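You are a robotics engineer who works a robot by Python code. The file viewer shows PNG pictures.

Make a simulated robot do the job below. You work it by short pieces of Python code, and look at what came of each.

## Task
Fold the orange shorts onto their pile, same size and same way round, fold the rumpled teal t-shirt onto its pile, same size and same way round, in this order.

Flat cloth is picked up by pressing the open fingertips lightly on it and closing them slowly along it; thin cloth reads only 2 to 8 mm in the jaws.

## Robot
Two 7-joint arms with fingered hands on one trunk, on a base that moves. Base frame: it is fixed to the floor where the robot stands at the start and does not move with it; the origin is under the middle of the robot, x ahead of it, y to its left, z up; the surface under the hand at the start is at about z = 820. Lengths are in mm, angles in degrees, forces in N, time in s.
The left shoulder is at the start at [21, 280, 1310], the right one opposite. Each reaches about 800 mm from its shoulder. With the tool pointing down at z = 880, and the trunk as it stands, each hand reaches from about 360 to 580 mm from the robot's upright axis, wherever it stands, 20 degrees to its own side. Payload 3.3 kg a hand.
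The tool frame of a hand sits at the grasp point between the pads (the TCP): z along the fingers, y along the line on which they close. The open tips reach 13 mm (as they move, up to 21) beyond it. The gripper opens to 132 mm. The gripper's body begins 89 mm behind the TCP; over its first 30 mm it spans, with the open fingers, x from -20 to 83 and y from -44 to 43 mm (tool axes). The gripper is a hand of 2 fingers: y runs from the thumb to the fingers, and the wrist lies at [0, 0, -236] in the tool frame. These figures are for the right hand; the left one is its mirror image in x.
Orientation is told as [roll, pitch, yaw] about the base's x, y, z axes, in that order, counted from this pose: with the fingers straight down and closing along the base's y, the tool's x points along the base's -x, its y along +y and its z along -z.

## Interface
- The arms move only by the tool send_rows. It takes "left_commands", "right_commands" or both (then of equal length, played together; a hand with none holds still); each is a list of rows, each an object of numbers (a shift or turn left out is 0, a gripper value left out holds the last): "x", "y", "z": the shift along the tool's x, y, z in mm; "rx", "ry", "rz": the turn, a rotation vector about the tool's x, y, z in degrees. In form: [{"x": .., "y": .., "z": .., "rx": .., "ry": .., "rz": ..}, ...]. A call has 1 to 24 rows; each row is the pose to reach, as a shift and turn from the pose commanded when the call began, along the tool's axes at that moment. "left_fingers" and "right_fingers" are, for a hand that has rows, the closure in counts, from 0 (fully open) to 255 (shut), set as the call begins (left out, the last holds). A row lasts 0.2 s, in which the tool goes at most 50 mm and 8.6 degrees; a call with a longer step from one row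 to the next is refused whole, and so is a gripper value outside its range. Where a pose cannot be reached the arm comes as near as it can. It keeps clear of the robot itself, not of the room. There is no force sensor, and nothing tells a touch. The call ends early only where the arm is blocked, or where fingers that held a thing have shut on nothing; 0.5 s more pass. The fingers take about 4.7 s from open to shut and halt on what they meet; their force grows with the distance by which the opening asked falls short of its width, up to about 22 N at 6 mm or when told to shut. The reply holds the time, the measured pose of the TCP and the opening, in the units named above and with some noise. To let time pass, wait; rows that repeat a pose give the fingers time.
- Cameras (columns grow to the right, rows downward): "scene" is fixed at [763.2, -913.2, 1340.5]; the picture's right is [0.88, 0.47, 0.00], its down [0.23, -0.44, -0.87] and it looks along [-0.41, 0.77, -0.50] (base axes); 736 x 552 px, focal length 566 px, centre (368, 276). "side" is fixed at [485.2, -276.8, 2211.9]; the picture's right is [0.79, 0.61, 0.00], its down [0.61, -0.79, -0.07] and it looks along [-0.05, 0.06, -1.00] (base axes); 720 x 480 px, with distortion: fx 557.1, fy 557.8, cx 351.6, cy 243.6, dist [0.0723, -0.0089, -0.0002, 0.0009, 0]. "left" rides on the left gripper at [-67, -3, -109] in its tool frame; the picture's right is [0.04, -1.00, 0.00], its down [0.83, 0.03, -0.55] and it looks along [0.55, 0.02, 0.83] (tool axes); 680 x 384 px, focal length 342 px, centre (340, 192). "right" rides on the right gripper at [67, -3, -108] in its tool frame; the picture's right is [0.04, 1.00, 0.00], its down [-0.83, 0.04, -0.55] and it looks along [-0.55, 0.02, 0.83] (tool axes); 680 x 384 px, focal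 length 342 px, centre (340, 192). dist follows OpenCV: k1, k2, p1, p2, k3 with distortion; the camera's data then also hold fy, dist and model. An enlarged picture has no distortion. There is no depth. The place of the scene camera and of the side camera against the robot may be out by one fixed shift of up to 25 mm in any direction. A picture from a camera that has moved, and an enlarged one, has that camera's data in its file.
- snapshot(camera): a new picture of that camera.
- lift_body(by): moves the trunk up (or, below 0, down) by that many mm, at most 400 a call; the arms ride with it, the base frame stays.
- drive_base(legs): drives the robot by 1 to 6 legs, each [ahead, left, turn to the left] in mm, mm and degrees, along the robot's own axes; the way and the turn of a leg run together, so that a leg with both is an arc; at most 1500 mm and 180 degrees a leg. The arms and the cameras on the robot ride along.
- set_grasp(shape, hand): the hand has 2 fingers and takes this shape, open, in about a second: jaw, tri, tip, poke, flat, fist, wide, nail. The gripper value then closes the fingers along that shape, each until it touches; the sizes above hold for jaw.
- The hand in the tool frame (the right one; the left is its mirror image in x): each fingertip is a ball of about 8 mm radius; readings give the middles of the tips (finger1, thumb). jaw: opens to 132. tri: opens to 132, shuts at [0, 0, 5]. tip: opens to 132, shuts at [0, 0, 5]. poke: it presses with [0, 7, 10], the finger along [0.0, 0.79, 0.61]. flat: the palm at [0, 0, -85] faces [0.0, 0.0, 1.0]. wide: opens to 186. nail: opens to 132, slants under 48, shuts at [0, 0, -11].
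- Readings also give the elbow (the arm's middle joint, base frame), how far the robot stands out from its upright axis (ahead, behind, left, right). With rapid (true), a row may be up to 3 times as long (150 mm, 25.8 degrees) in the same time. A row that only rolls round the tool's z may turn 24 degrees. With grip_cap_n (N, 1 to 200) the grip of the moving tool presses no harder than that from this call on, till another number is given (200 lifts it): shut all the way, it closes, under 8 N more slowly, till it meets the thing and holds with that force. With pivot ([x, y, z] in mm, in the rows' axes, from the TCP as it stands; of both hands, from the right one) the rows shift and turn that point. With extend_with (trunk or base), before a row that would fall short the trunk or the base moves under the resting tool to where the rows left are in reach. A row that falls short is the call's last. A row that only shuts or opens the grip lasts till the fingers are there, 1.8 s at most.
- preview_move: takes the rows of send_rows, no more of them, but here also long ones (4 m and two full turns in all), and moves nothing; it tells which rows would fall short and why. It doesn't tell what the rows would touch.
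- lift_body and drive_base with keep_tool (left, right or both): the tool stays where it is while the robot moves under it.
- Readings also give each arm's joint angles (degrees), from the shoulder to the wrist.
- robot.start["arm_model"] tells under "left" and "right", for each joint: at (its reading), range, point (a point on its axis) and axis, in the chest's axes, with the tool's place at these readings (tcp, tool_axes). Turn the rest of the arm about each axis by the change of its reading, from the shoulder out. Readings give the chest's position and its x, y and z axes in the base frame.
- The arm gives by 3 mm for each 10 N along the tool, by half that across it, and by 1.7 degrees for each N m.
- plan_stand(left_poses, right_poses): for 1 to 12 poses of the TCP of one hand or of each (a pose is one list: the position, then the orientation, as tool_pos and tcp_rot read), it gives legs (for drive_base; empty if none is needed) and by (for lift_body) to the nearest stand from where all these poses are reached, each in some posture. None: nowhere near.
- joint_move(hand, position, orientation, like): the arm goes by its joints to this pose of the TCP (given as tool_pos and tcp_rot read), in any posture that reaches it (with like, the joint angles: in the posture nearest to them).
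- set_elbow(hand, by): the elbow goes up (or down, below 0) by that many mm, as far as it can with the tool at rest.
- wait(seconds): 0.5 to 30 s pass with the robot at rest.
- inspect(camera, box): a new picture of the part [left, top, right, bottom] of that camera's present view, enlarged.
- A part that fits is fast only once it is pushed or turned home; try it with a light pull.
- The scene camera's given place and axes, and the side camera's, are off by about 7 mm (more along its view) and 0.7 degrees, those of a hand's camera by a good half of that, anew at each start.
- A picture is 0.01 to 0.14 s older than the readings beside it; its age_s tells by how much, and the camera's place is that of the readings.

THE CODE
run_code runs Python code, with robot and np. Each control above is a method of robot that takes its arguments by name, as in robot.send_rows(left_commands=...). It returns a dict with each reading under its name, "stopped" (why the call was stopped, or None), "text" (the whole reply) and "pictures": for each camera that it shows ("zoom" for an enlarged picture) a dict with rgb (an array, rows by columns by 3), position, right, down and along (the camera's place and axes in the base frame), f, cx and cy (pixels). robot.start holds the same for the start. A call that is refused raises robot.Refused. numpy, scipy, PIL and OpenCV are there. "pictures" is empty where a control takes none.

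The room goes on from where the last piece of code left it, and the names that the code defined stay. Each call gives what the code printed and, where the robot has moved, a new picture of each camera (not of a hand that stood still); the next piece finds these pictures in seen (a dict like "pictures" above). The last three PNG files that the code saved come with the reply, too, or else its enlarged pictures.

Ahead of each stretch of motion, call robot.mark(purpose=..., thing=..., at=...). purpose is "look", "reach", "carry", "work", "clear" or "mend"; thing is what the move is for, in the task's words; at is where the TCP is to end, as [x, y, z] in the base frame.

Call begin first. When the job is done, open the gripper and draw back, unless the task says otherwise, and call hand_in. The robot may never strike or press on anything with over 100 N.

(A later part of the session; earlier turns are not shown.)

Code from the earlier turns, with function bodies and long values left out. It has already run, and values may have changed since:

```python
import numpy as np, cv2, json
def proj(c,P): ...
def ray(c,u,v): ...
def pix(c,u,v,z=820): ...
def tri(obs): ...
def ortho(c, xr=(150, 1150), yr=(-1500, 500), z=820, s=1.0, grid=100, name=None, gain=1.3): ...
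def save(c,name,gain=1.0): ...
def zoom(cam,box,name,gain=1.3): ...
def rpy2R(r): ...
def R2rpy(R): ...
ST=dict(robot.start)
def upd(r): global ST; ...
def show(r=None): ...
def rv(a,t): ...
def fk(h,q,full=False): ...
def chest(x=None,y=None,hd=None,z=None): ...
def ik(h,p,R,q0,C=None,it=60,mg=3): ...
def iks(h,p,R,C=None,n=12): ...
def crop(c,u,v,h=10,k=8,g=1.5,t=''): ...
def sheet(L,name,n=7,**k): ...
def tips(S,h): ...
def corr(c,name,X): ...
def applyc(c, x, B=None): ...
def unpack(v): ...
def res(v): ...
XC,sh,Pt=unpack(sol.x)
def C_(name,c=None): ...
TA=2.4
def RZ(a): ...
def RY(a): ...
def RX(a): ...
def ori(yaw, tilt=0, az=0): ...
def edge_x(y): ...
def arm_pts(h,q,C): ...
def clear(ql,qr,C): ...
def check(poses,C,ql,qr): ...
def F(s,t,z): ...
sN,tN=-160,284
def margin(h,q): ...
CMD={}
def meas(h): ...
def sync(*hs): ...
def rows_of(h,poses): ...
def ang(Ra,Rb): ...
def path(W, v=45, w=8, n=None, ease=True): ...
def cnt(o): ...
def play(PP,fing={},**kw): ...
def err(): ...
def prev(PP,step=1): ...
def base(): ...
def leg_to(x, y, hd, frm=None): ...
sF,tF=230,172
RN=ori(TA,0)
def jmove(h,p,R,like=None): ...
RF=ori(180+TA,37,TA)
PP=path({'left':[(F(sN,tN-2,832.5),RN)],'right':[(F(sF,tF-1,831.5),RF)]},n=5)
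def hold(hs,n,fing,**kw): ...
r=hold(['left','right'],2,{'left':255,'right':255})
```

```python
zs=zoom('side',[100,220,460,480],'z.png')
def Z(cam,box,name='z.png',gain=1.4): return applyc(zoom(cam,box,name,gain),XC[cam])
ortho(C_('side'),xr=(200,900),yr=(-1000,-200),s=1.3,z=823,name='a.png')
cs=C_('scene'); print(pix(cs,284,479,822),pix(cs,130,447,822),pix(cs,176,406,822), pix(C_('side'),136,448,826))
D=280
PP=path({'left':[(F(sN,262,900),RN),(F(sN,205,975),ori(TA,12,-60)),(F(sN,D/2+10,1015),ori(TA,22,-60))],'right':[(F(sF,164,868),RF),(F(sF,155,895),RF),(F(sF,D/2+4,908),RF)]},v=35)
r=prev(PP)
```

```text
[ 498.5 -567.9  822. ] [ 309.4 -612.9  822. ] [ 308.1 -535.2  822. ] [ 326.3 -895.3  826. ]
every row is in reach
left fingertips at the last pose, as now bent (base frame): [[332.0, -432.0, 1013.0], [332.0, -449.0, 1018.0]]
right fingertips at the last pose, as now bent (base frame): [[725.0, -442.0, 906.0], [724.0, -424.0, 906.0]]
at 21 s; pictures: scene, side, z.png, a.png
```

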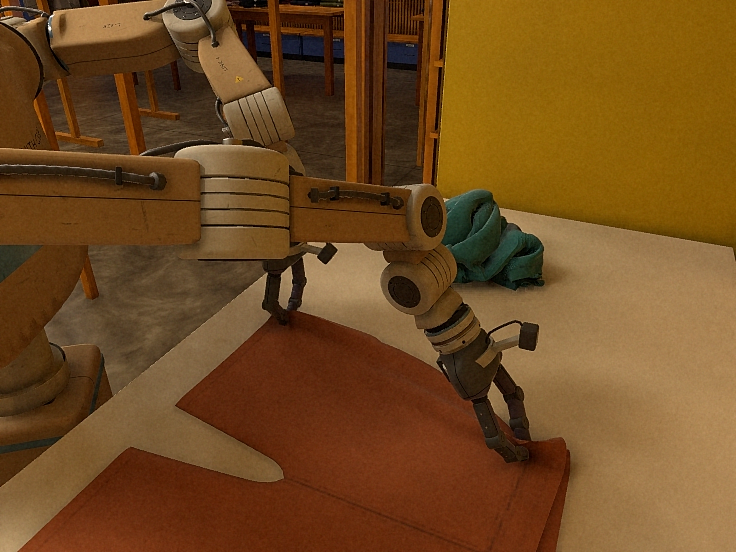

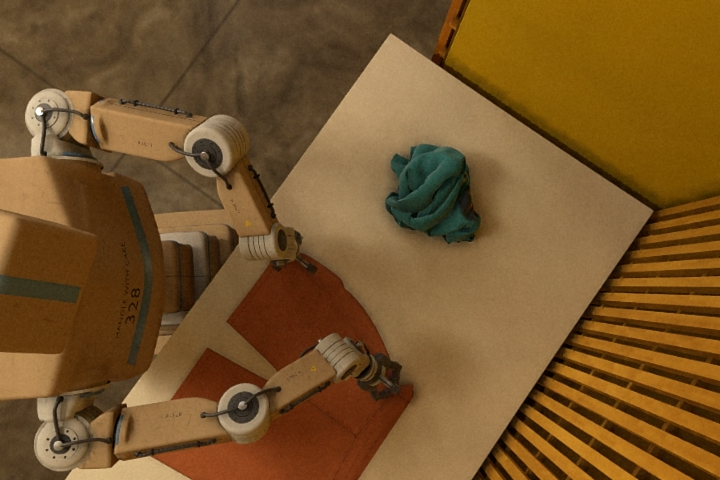

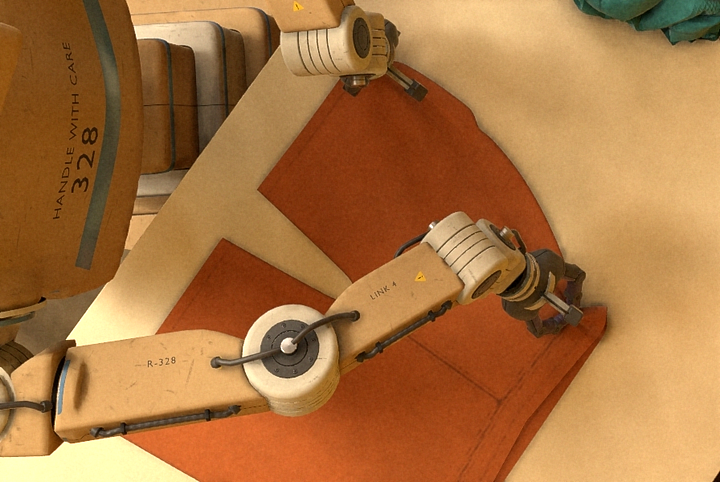

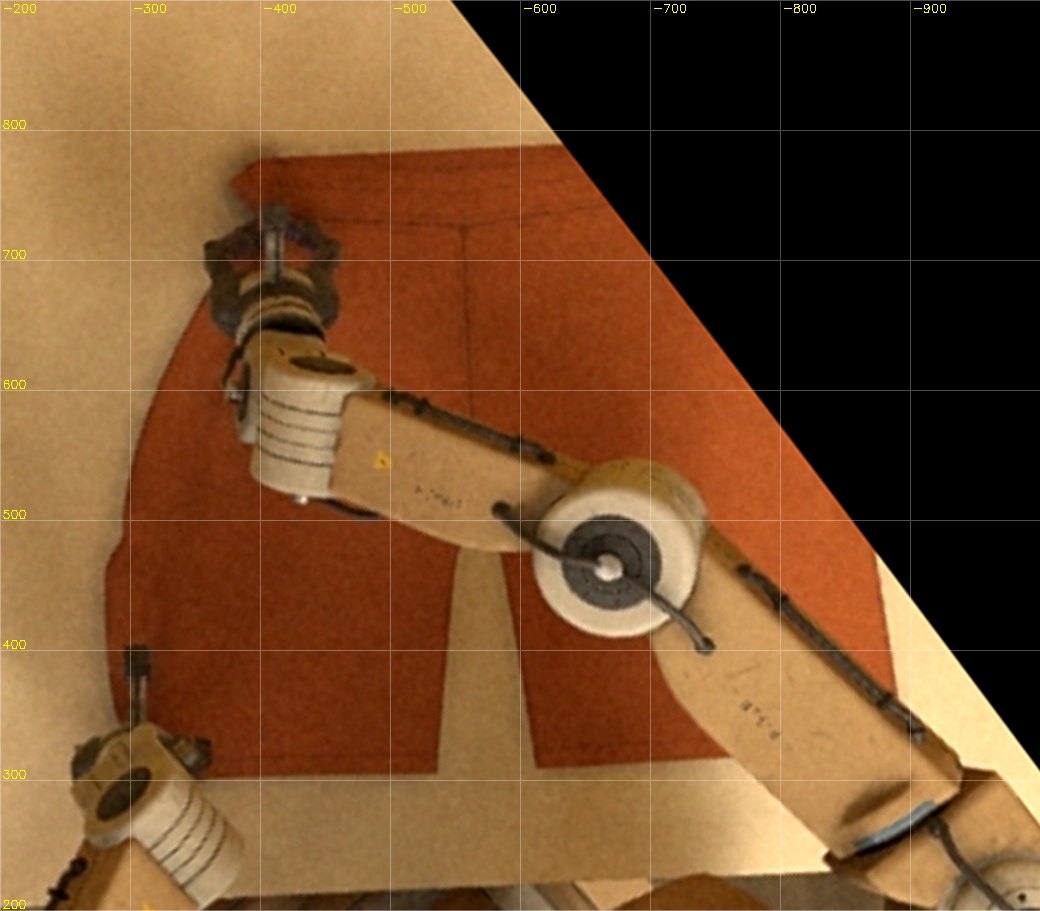

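```python
O=np.array([498.5,-567.3,0])
robot.mark(purpose='work',thing='orange shorts',at=[float(a) for a in F(sN,-264,850)])
PP=path({'left':[(F(sN,252,900),RN),(F(sN,200,975),ori(TA,10,-60)),(F(sN,140,1015),ori(TA,18,-60))],'right':[(F(sF,155,865),RF),(F(sF,143,890),RF),(F(sF,125,910),RF)]},v=35)
r=play(PP); err()
```

```text
left pos [ 331.5 -433.5 1015.8] err [-1.3  0.6  0.8] 0.2 open 9.6 [[-1.0, 1.6, 2.9], [-0.2, -16.4, 2.4]] q [ 118   -3  -95   96  -60   24 -110]
right pos [ 723.1 -432.8  910.1] err [ 0.  -0.   0.1] 0.3 open 9.2 [[0.1, 18.6, 3.8], [0.6, -0.2, 2.6]] q [  98   17 -112   64  -72  -23  -92]
at 24 s; pictures: scene, right, left, side
```

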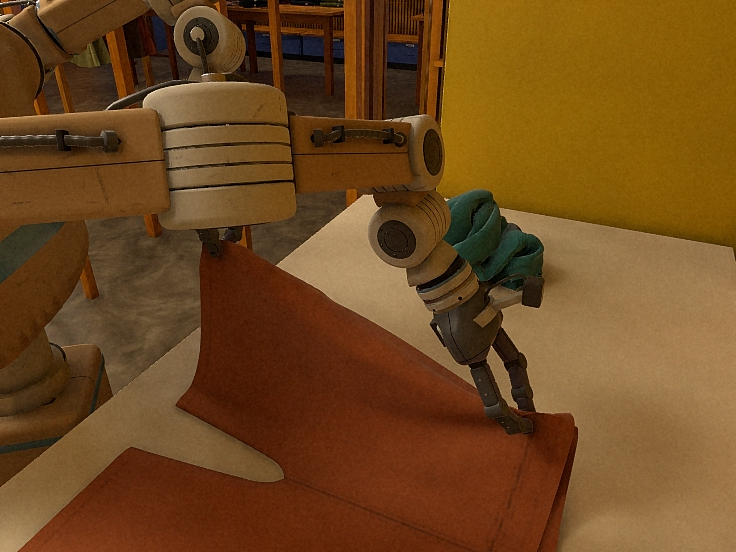

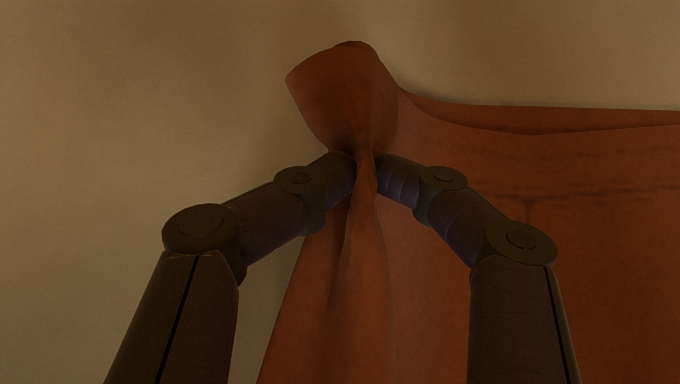

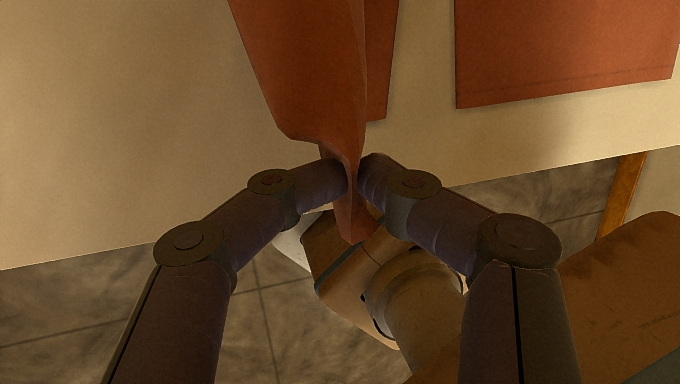

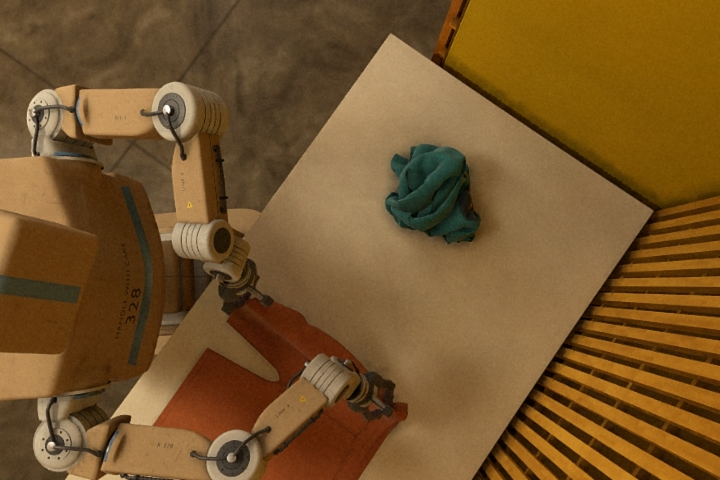

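```python
x0,y0,h0=base(); print(x0,y0,h0)
for D in(230,245):
    d=RZ(TA)@np.array([0,-D,0]); C=chest(x0+d[0],y0+d[1],h0,1194)
    check([(F(sN,-256,z),ori(TA,tn,-50),F(sF,-143,z),RF) for z,tn in((845,18),(845,25),(845,30),(940,25))],C,ST['left_joint angles'],ST['right_joint angles'])
```

```text
64.92450288803997 -585.3018934675786 41.72303714131412
[58.  4.  0.  0.] [  67  -20  -86   84  -79  -22 -123] [  90   22 -116   69  -64  -28  -92] [178.  26. 118.  46.]
[39.  3.  0.  0.] [  60  -20  -81   83  -79  -31 -129] [  90   22 -116   69  -64  -28  -92] [172.  16. 118.  45.]
[2. 0. 0. 0.] [  63  -20  -86   87  -68  -31 -127] [  90   22 -116   69  -64  -28  -92] [167.  20. 118.  51.]
[26.  4.  0.  0.] [  79  -20  -76   96  -81  -18 -111] [ 101   25 -111   76  -76  -23  -90] [167.  31. 122. 146.]
[52.  4.  0.  0.] [  68  -20  -85   83  -81  -22 -124] [  89   19 -116   65  -64  -27  -93] [169.  27. 111.  48.]
[23.  2.  0.  0.] [  59  -20  -78   83  -81  -33 -130] [  89   19 -116   65  -64  -27  -93] [166.  15. 111.  51.]
[0. 0. 0. 0.] [  57  -19  -78   86  -75  -36 -132] [  89   19 -116   65  -64  -27  -93] [167.  13. 111.  51.]
[17.  3.  0.  0.] [  80  -20  -77   95  -81  -17 -111] [ 101   22 -111   71  -76  -22  -91] [164.  36. 115. 146.]
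at 24 s; pictures: none, as the robot has not moved
```

```python
d=RZ(TA)@np.array([0,-315,0]); C=chest(x0+d[0],y0+d[1],h0,1194)
check([(F(sN,-256,z),ori(TA,tn,-50),F(sF,-143,z),RF) for z,tn in((845,12),(845,18),(940,18))],C,ST['left_joint angles'],ST['right_joint angles'])
def drive_by(v,dh=0,**kw):
    x,y,h=base(); lg=leg_to(x+v[0],y+v[1],h+dh); r=upd(robot.drive_base(legs=[[float(a) for a in lg]],**kw))
    if r['stopped']: print('STOPPED',r['stopped'])
    sync(); return r
def invF(p): return np.round(RZ(-TA)@(np.array(p)-O),1)
r=drive_by(RZ(TA)@np.array([0,-228,0])); err(); print(invF(ST['left_tool_pos']),invF(ST['right_tool_pos']),base())
```

```text
[11.  2.  0.  0.] [  76  -20  -87   80  -81  -16 -123] [  85    0 -118   32  -61  -16 -104] [99. 36. 72. 51.]
[0. 0. 0. 0.] [  74  -18  -87   83  -78  -18 -124] [  85    0 -118   32  -61  -16 -104] [108.  38.  72.  51.]
[0. 0. 0. 0.] [  92  -19  -82   89  -81   -4 -112] [  97    4 -113   43  -72  -15 -101] [117.  44.  80. 146.]
left pos [ 341.2 -661.4 1016.3] err [0. 0. 0.] 0.0 open 9.6 [[-1.0, 1.6, 2.9], [-0.2, -16.4, 2.4]] q [ 118   -3  -95   96  -60   24 -110]
right pos [ 732.5 -659.4  910. ] err [0. 0. 0.] 0.0 open 9.2 [[0.1, 18.6, 3.8], [0.6, -0.2, 2.6]] q [  98   17 -112   64  -72  -23  -92]
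[-161.1  -87.4 1016.3] [ 229.9 -101.8  910. ] (np.float64(74.72888710418165), np.float64(-813.3139530722733), np.float64(41.83680785168091))
at 27 s; pictures: scene, right, left, side
```

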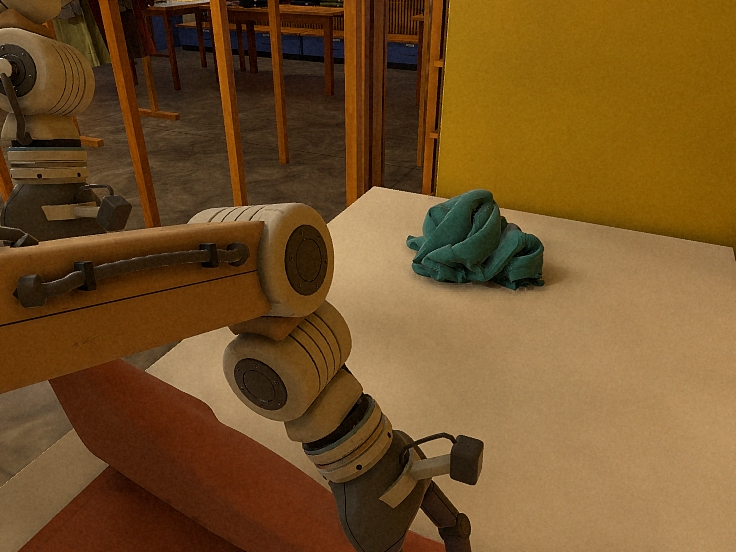

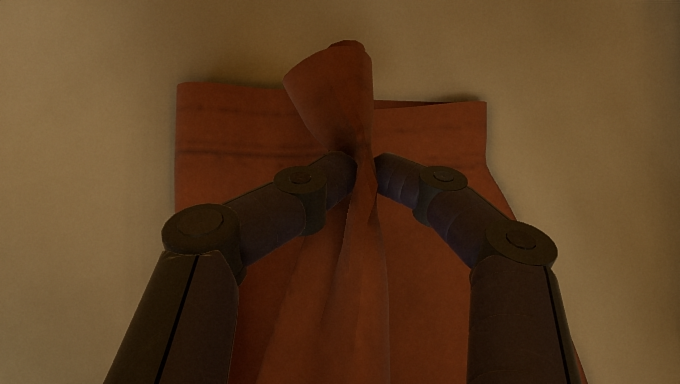

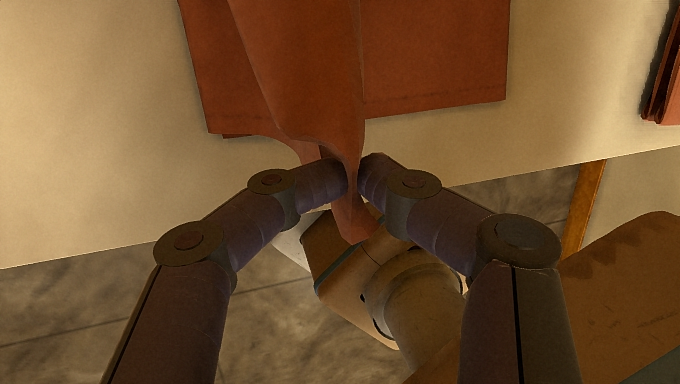

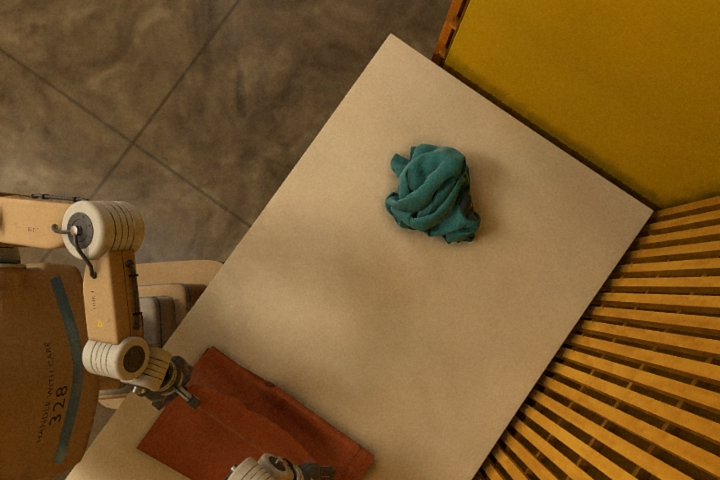

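```python
P2=dict(seen)
r=drive_by(RZ(TA)@np.array([0,-78,0]),keep_tool='right'); err(); print(invF(ST['left_tool_pos']),invF(ST['right_tool_pos']),base())
cr=C_('right',P2['right']); cl=C_('left',P2['left'])
print('waist fold',invF(pix(cr,178,84,830)),'lower waist corner',invF(pix(cr,486,102,834)),invF(pix(cr,485,163,824)))
print('hem out',invF(pix(cl,506,99,826)),'hem in',invF(pix(cl,223,138,822)),invF(pix(cl,208,132,824)))
```

```text
left pos [ 343.9 -738.9 1016.1] err [0. 0. 0.] 0.0 open 9.6 [[-1.0, 1.6, 2.9], [-0.2, -16.4, 2.4]] q [ 118   -3  -95   96  -60   24 -110]
right pos [ 733.  -657.4  909.7] err [0. 0. 0.] 0.0 open 9.2 [[0.1, 18.6, 3.8], [0.6, -0.2, 2.6]] q [  91  -13 -141   15  -63   12  -99]
[-161.7 -165.  1016.1] [230.5 -99.8 909.7] (np.float64(77.12763703608822), np.float64(-890.610522118078), np.float64(41.804431752428))
waist fold [290.5  -3.7 830. ] lower waist corner [ 285.3 -191.   834. ] [ 249.4 -195.2  824. ]
hem out [-186.3 -320.4  826. ] hem in [-190.3  -35.7  822. ] [-183.   -24.9  824. ]
at 32 s; pictures: scene, left, side
```

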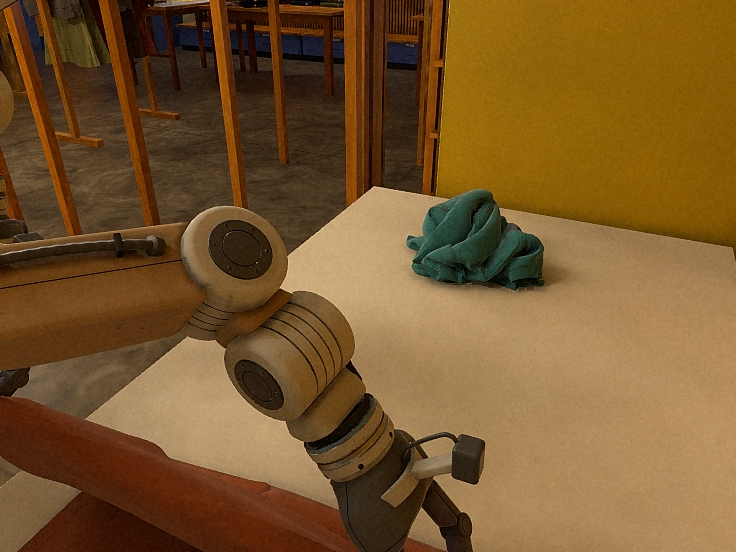

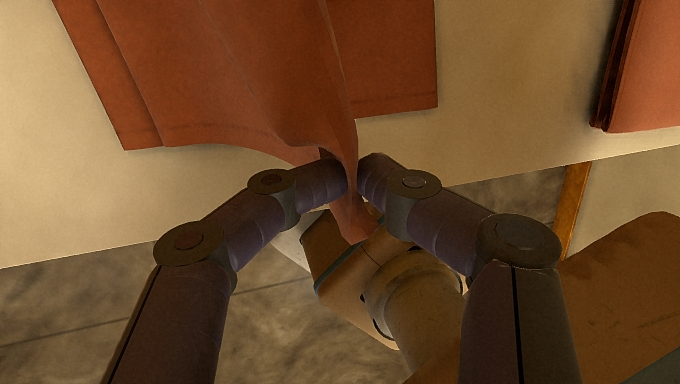

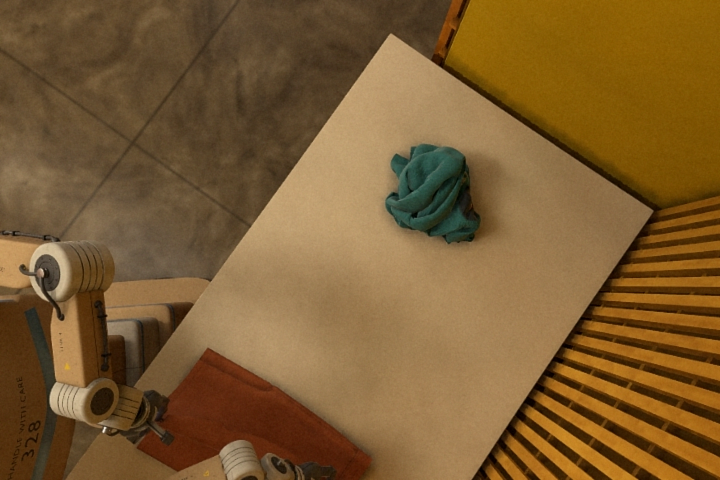

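```python
P3=dict(seen)
RN2=ori(TA,16,-55)
PP=path({'left':[(F(sN-3,-205,950),RN2),(F(sN-3,-238,885),RN2),(F(sN-2,-250,848),RN2)],'right':[(F(sF+1,-118,888),RF),(F(sF+1,-130,863),RF),(F(sF+1,-134,846),RF)]},v=28)
r=prev(PP)
if 'every row' in r['text']: r=play(PP); err()
```

```text
left hand would fall short: row 7, 8 (row 7: the arm would meet the robot's body; short by 17.0 mm and 0.0 degrees; the last pose is in reach with the trunk moved by -200.0 mm; with extend_with the robot looks for a place from which the rows are in reach)
left fingertips at the last pose, as now bent (base frame): [[348.0, -824.0, 846.0], [348.0, -840.0, 849.0]]
right fingertips at the last pose, as now bent (base frame): [[737.0, -713.0, 843.0], [735.0, -694.0, 844.0]]
at 32 s; pictures: scene, side
```

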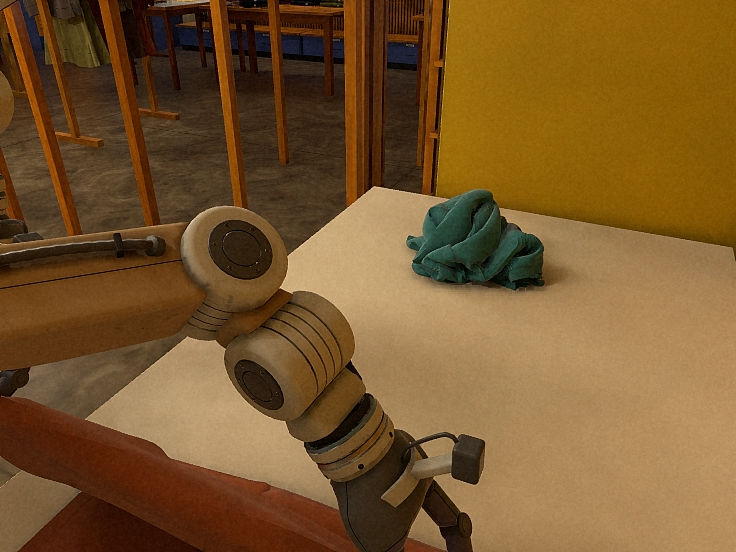

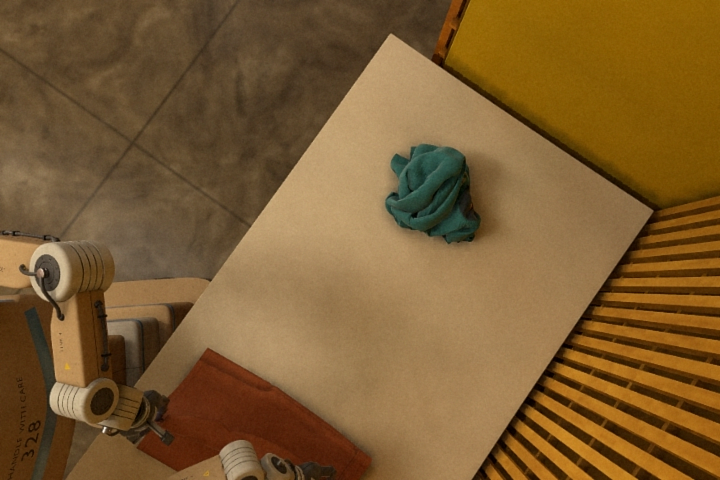

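```python
for tn,az in((16,-90),(22,-95),(20,-115),(28,-100),(12,-110)):
    RN2=ori(TA,tn,az)
    PP=path({'left':[(F(sN-3,-205,950),RN2),(F(sN-3,-238,885),RN2),(F(sN-2,-250,848),RN2),(F(sN-2,-285,852),RN2)],'right':[(F(sF+1,-118,888),RF),(F(sF+1,-130,863),RF),(F(sF+1,-134,846),RF),(F(sF+1,-134,846),RF)]},v=28)
    print(tn,az,len(PP['left'])); r=prev(PP)
```

```text
16 -90 10
left hand would fall short: row 5, 6, 7, 8, 9, 10 (row 5: the arm would meet the robot's body; short by 11.0 mm and 0.0 degrees; the last pose is in reach with the trunk moved by -300.0 mm; with extend_with the robot looks for a place from which the rows are in reach)
left fingertips at the last pose, as now bent (base frame): [[349.0, -859.0, 850.0], [349.0, -875.0, 853.0]]
right fingertips at the last pose, as now bent (base frame): [[737.0, -713.0, 843.0], [735.0, -694.0, 844.0]]
22 -95 10
left hand would fall short: row 7, 8, 9, 10 (row 7: the arm would meet the robot's body; short by 17.0 mm and 0.0 degrees; the last pose is in reach with the trunk moved by -300.0 mm; with extend_with the robot looks for a place from which the rows are in reach)
left fingertips at the last pose, as now bent (base frame): [[349.0, -859.0, 850.0], [349.0, -875.0, 855.0]]
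right fingertips at the last pose, as now bent (base frame): [[737.0, -713.0, 843.0], [735.0, -694.0, 844.0]]
20 -115 10
left hand would fall short: row 3, 4, 5, 6, 7, 8, 9, 10 (row 3: the arm would meet the robot's body; short by 3.0 mm and 1.0 degrees; no clear posture reaches the last pose from here; it does with the base 0.0 mm ahead and -100.0 to the left; it does with the tool turned by [-10.0, -10.0, 5.0] degrees about the base axes; with extend_with the robot looks for a place from which the rows are in reach)
left fingertips at the last pose, as now bent (base frame): [[348.0, -859.0, 850.0], [349.0, -875.0, 854.0]]
right fingertips at the last pose, as now bent (base frame): [[737.0, -713.0, 843.0], [735.0, -694.0, 844.0]]
28 -100 10
left hand would fall short: row 8, 9, 10 (row 8: the arm would meet the robot's body; short by 22.0 mm and 0.0 degrees; the last pose is in reach with the trunk moved by -300.0 mm; with extend_with the robot looks for a place from which the rows are in reach)
left fingertips at the last pose, as now bent (base frame): [[348.0, -859.0, 850.0], [349.0, -875.0, 856.0]]
right fingertips at the last pose, as now bent (base frame): [[737.0, -713.0, 843.0], [735.0, -694.0, 844.0]]
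12 -110 10
left hand would fall short: row 3, 4, 5, 6, 7, 8, 9, 10 (row 3: the arm would meet the robot's body; short by 8.0 mm and 1.0 degrees; no clear posture reaches the last pose from here; it does with the base 0.0 mm ahead and -100.0 to the left; it does with the tool turned by [-30.0, -1.0, 2.0] degrees about the base axes; with extend_with the robot looks for a place from which the rows are in reach)
left fingertips at the last pose, as now bent (base frame): [[349.0, -859.0, 850.0], [349.0, -875.0, 852.0]]
right fingertips at the last pose, as now bent (base frame): [[737.0, -713.0, 843.0], [735.0, -694.0, 844.0]]
at 32 s; pictures: scene, side
```

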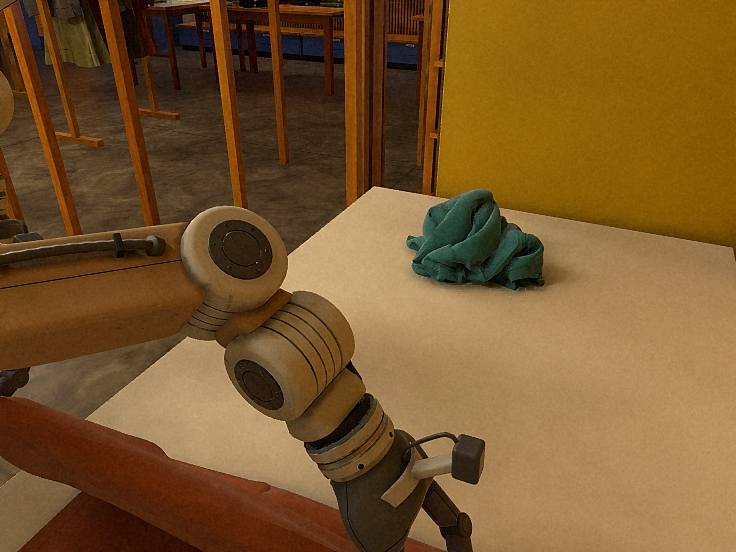

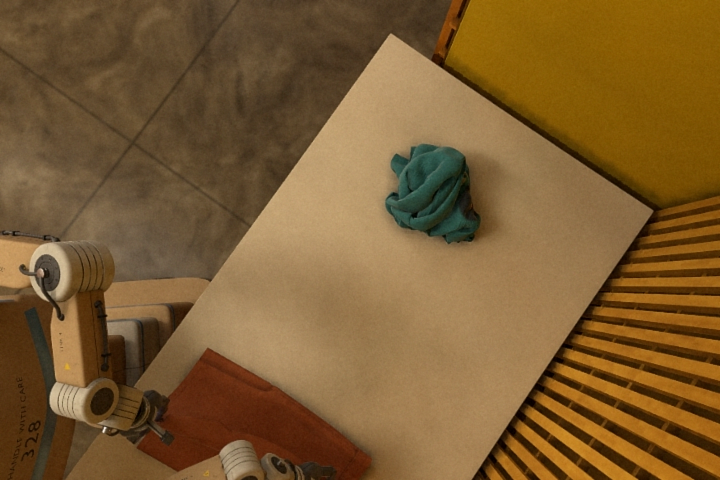

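```python
for tn,az in((22,-60),(25,-70),(28,-70),(32,-70),(36,-70)):
    RN2=ori(TA,tn,az)
    PP=path({'left':[(F(sN-3,-205,950),RN2),(F(sN-3,-238,885),RN2),(F(sN-2,-250,848),RN2)],'right':[(F(sF+1,-118,888),RF),(F(sF+1,-130,863),RF),(F(sF+1,-134,846),RF)]},v=28)
    print(tn,az,len(PP['left'])); r=prev(PP)
    if 'every row' in r['text']:
        r=play(PP); err(); break
```

```text
22 -60 8
every row is in reach
left fingertips at the last pose, as now bent (base frame): [[348.0, -824.0, 846.0], [348.0, -840.0, 850.0]]
right fingertips at the last pose, as now bent (base frame): [[737.0, -713.0, 843.0], [735.0, -694.0, 844.0]]
left pos [ 347.  -824.1  848.1] err [-0.1 -0.2  0.1] 0.4 open 9.6 [[-1.0, 1.6, 2.9], [-0.2, -16.4, 2.4]] q [  95  -17 -109   92  -48    0 -110]
right pos [ 733.8 -694.6  846.2] err [-1.1 -3.1  0.2] 0.3 open 9.2 [[0.1, 18.6, 3.8], [0.6, -0.2, 2.6]] q [  87    4 -113   38  -63  -22 -103]
at 35 s; pictures: scene, right, left, side
```

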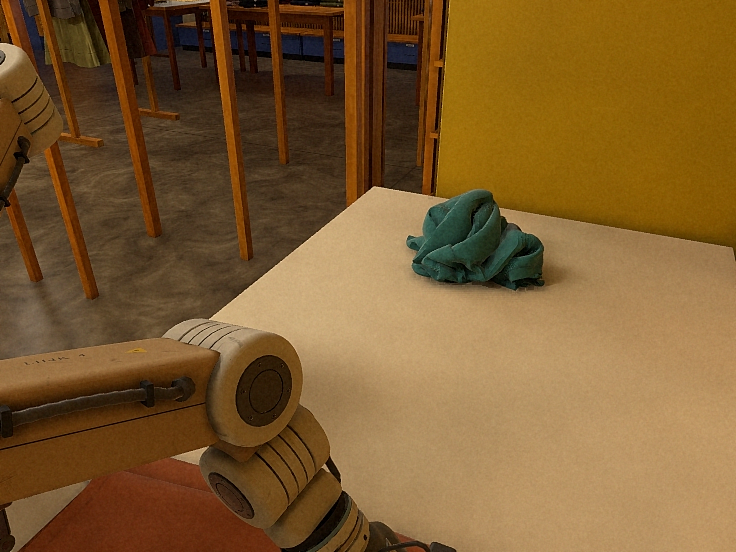

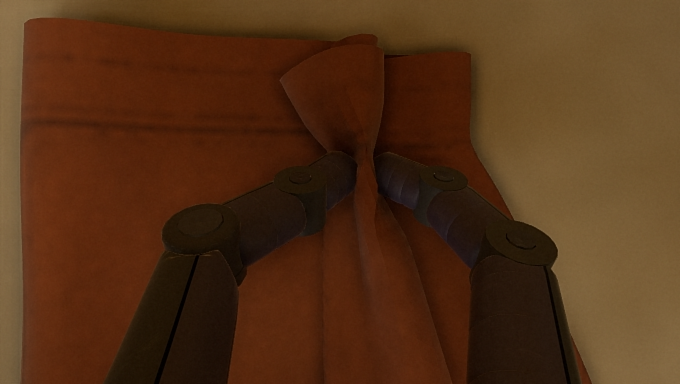

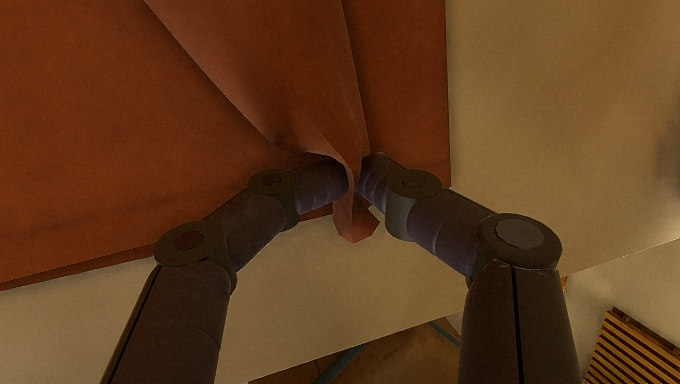

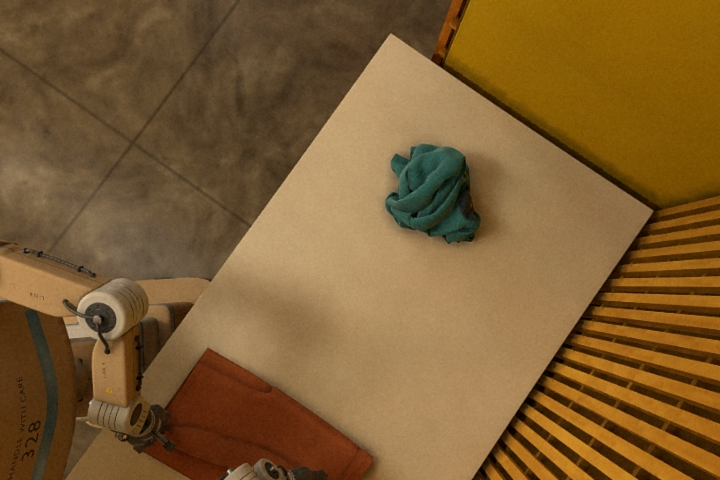

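```python
z=Z('side',[110,320,410,480],'a.png',1.6)
ortho(z,xr=(250,850),yr=(-950,-500),s=1.5,z=826,name='b.png',gain=1.6)
ortho(C_('right'),xr=(600,850),yr=(-900,-520),s=2.5,z=828,grid=50,name='c.png',gain=2)
```

```text
at 35 s; pictures: a.png, b.png, c.png
```

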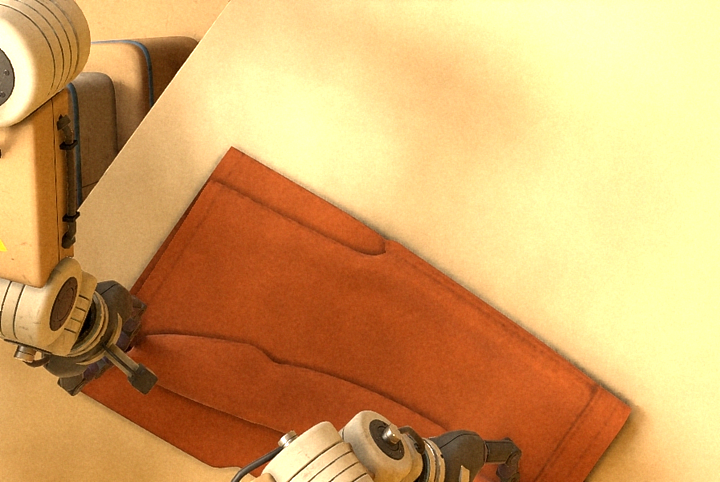

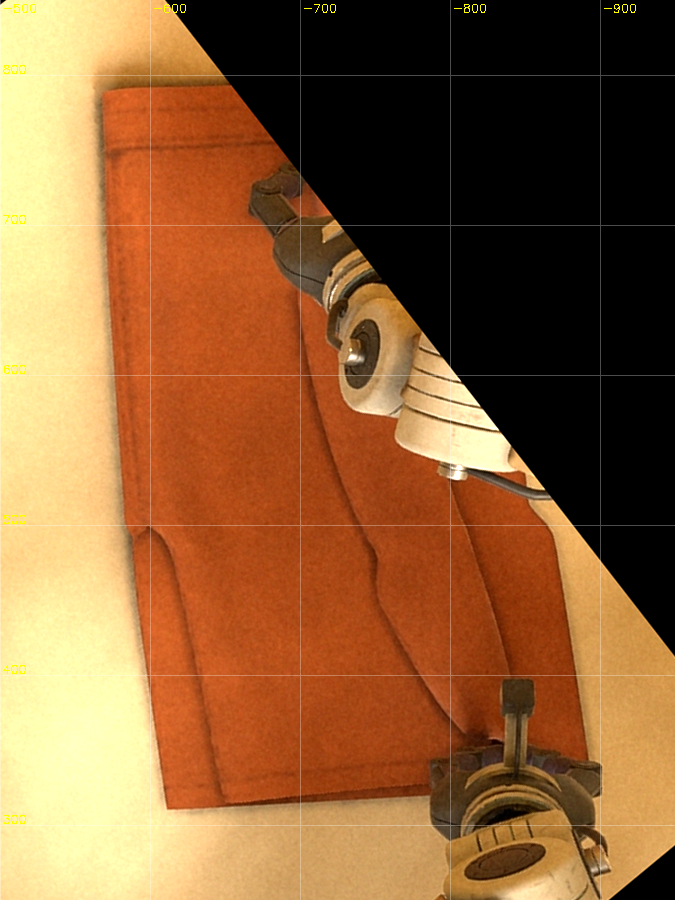

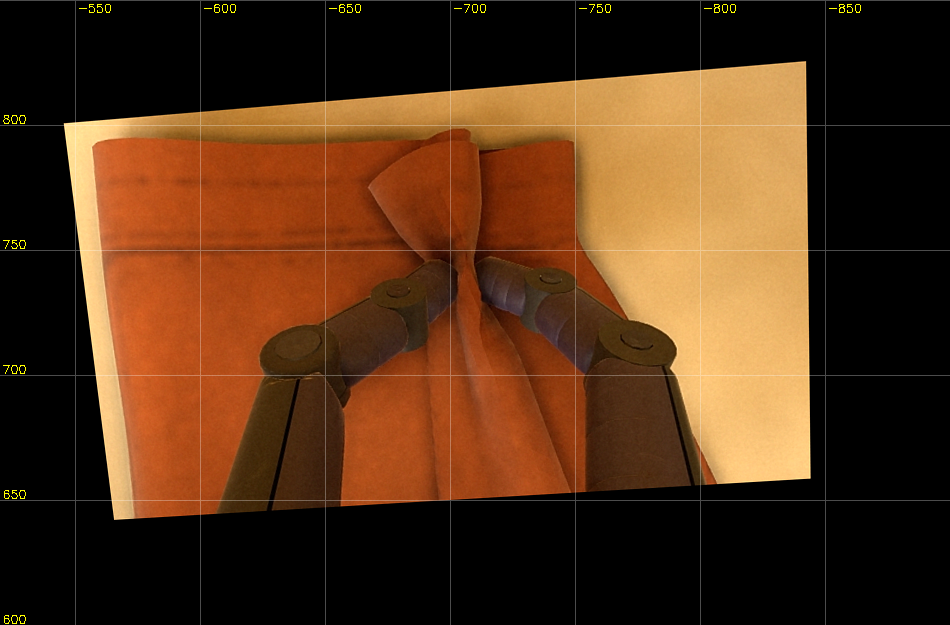

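```python
for tn,az in((26,-60),(30,-60),(34,-60),(38,-60)):
    RN3=ori(TA,tn,az)
    PP=path({'left':[(F(sN+8,-300,852),RN3)],'right':[(F(sF-4,-190,846),RF)]},n=9,ease=False)
    r=prev(PP)
    if 'every row' in r['text']:
        r=play(PP,{'left':cnt(50),'right':cnt(50)}); err(); break
```

```text
left hand would fall short: row 8, 9 (row 8: the arm would meet the robot's body; short by 5.0 mm and 0.0 degrees; the last pose is in reach with the trunk moved by -250.0 mm; with extend_with the robot looks for a place from which the rows are in reach)
left fingertips at the last pose, as now bent (base frame): [[360.0, -874.0, 850.0], [360.0, -890.0, 855.0]]
right fingertips at the last pose, as now bent (base frame): [[734.0, -769.0, 843.0], [733.0, -750.0, 844.0]]
every row is in reach
left fingertips at the last pose, as now bent (base frame): [[360.0, -874.0, 850.0], [360.0, -889.0, 856.0]]
right fingertips at the last pose, as now bent (base frame): [[734.0, -769.0, 843.0], [733.0, -750.0, 844.0]]
left pos [ 359.4 -873.6  852.3] err [ 0.2 -0.2  0.3] 0.1 open 49.8 [[-0.2, 32.8, 6.2], [0.4, -33.7, 4.3]] q [  91  -18 -108   90  -42   -5 -112]
right pos [ 730.3 -751.   846.5] err [-2.  -3.3  0.5] 0.3 open 49.8 [[0.4, 32.8, 5.3], [0.3, -34.6, 4.6]] q [  90   18 -112   65  -67  -30  -93]
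at 37 s; pictures: scene, right, left, side
```

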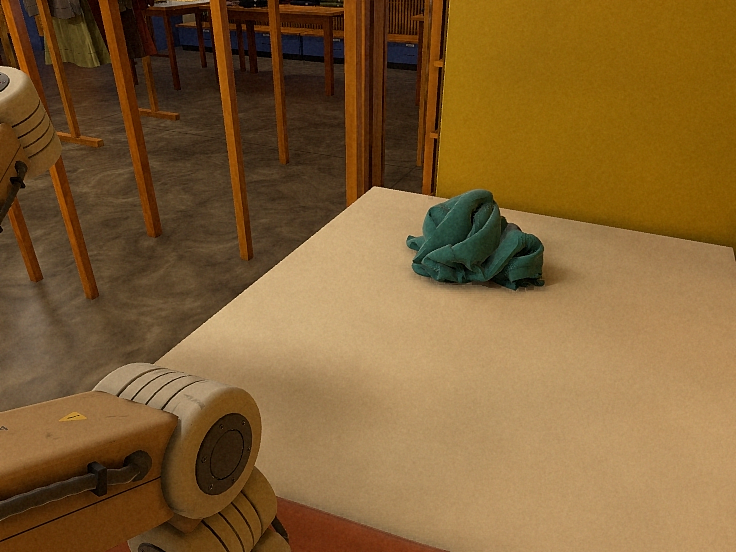

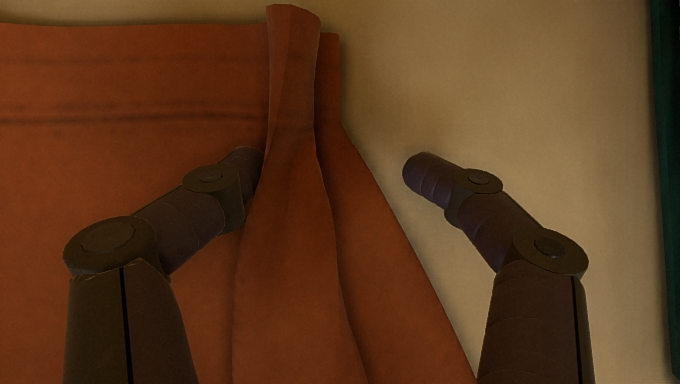

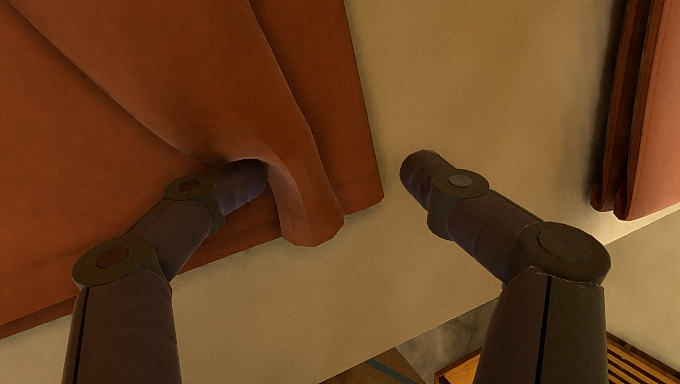

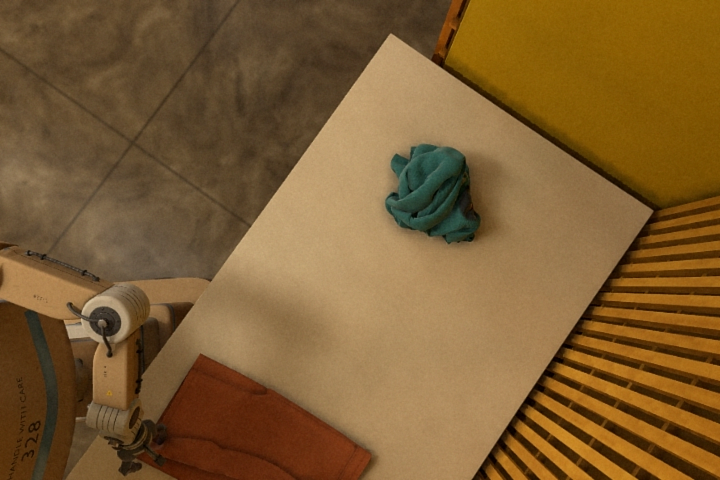

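```python
z=Z('side',[110,320,410,480],'z.png',1.6)
ortho(z,xr=(250,850),yr=(-950,-500),s=1.5,z=828,name='a.png',gain=1.6)
ortho(C_('right'),xr=(600,850),yr=(-900,-600),s=2.5,z=830,grid=50,name='b.png',gain=2)
ortho(C_('left'),xr=(280,500),yr=(-1000,-700),s=2.5,z=830,grid=50,name='c.png',gain=2)
print(np.round(tips(ST,'left')),np.round(tips(ST,'right')))
```

```text
[[ 362. -847.  832.]
 [ 359. -906.  863.]] [[ 735. -784.  842.]
 [ 732. -716.  843.]]
at 37 s; pictures: a.png, b.png, c.png
```

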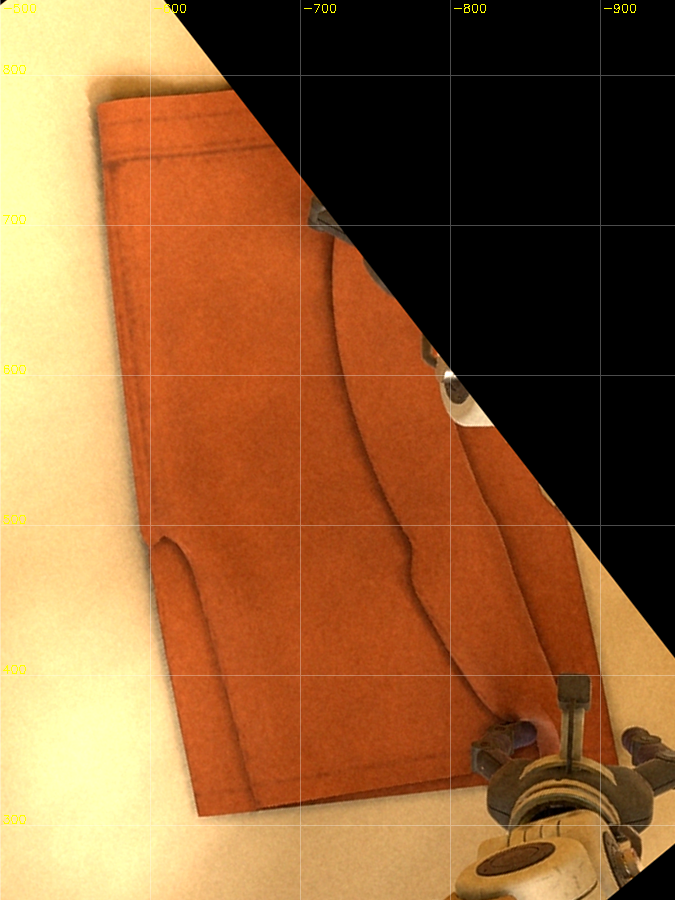

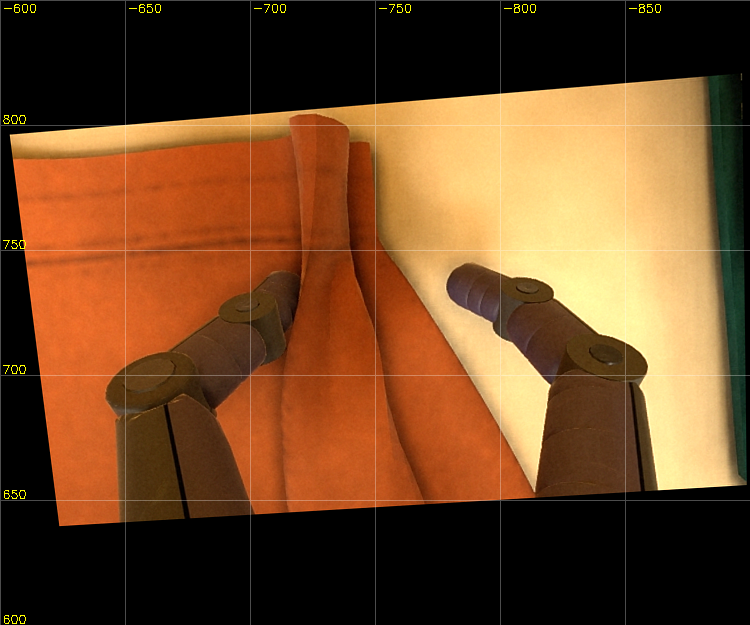

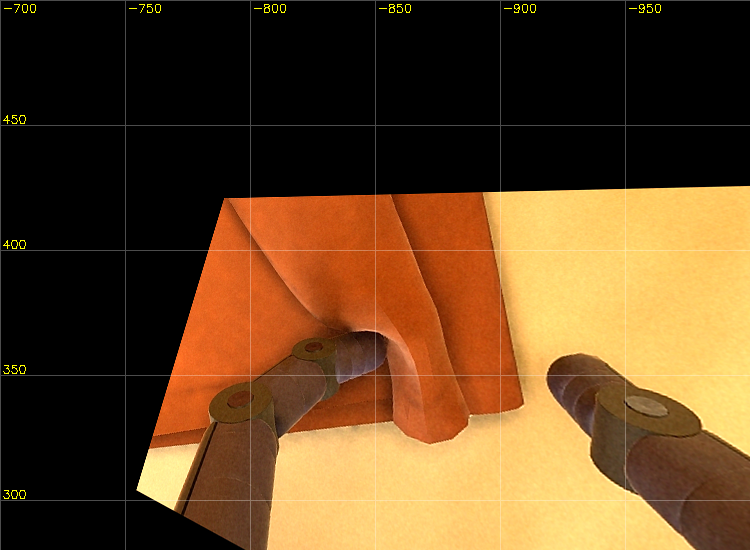

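```python
oL=CMD['left'][0]-tips(ST,'left')[0]; oR=CMD['right'][0]-tips(ST,'right')[1]
PP=path({'left':[(np.array(p)+oL,RN3) for p in[(400,-838,840),(450,-832,858),(475,-850,872),(485,-890,876)]],
         'right':[(np.array(p)+oR,RF) for p in[(722,-722,850),(708,-738,862),(700,-765,870),(696,-800,876)]]},v=22)
r=prev(PP)
if 'every row' in r['text']: r=play(PP); err()
```

```text
left hand would fall short: row 3, 4, 5, 6, 7, 8, 9 (row 3: the arm would meet the robot's body; short by 20.0 mm and 0.0 degrees; no clear posture reaches the last pose from here; it does with the base 0.0 mm ahead and -100.0 to the left; it does with the tool turned by [-21.0, -21.0, 4.0] degrees about the base axes; with extend_with the robot looks for a place from which the rows are in reach)
left fingertips at the last pose, as now bent (base frame): [[485.0, -890.0, 876.0], [483.0, -949.0, 907.0]]
right fingertips at the last pose, as now bent (base frame): [[700.0, -867.0, 874.0], [697.0, -800.0, 875.0]]
at 37 s; pictures: scene, side
```

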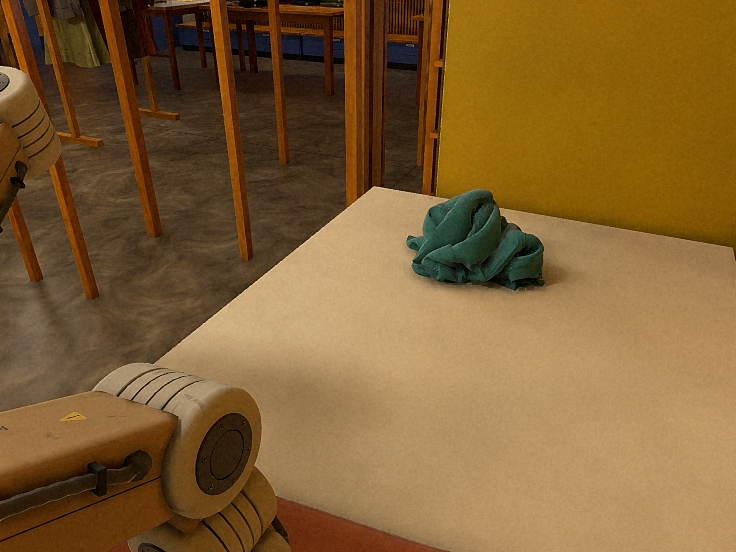

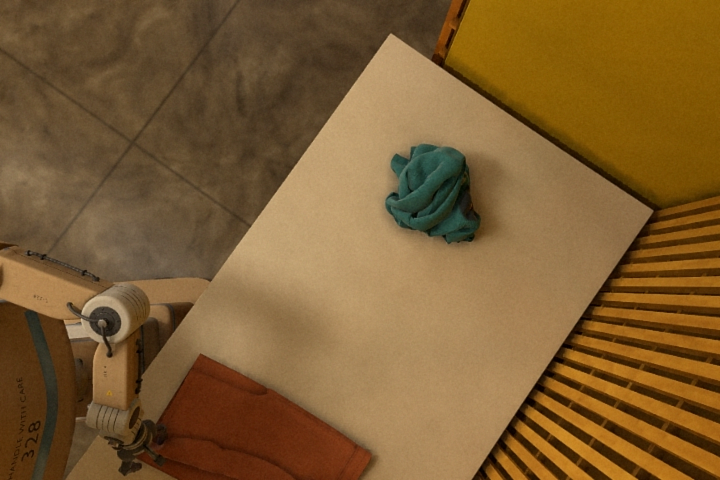

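```python
tl=np.array(ST['left_fingertips'][0]); 
def by_tip(p,R,t): return (np.array(p,float)-R@t,R)
ok=False
for tls in((36,44,50,56),(38,48,55,60)):
    Ls=[by_tip(p,ori(TA,tn,-50),tl) for p,tn in zip([(395,-840,840),(435,-835,856),(455,-853,870),(462,-890,874)],tls)]
    PP=path({'left':Ls,'right':[(np.array(p)+oR,RF) for p in[(722,-722,850),(708,-738,862),(700,-765,870),(696,-800,876)]]},v=22)
    r=prev(PP)
    if 'every row' in r['text']: ok=True;break
if ok: r=play(PP); err()
```

```text
every row is in reach
left fingertips at the last pose, as now bent (base frame): [[462.0, -890.0, 874.0], [448.0, -938.0, 919.0]]
right fingertips at the last pose, as now bent (base frame): [[700.0, -867.0, 874.0], [697.0, -800.0, 875.0]]
left pos [ 452.3 -910.4  899.2] err [-0.2 -0.3  0.3] 0.2 open 50.5 [[-0.3, 32.2, 4.6], [0.4, -33.7, 4.3]] q [  80  -14 -109   83  -16  -10 -132]
right pos [ 694.7 -834.5  879.2] err [-1.7 -3.1  0.4] 0.3 open 49.8 [[0.4, 32.8, 5.3], [0.3, -34.6, 4.6]] q [ 101   32 -120   99  -75  -32  -72]
at 40 s; pictures: scene, right, left, side
```

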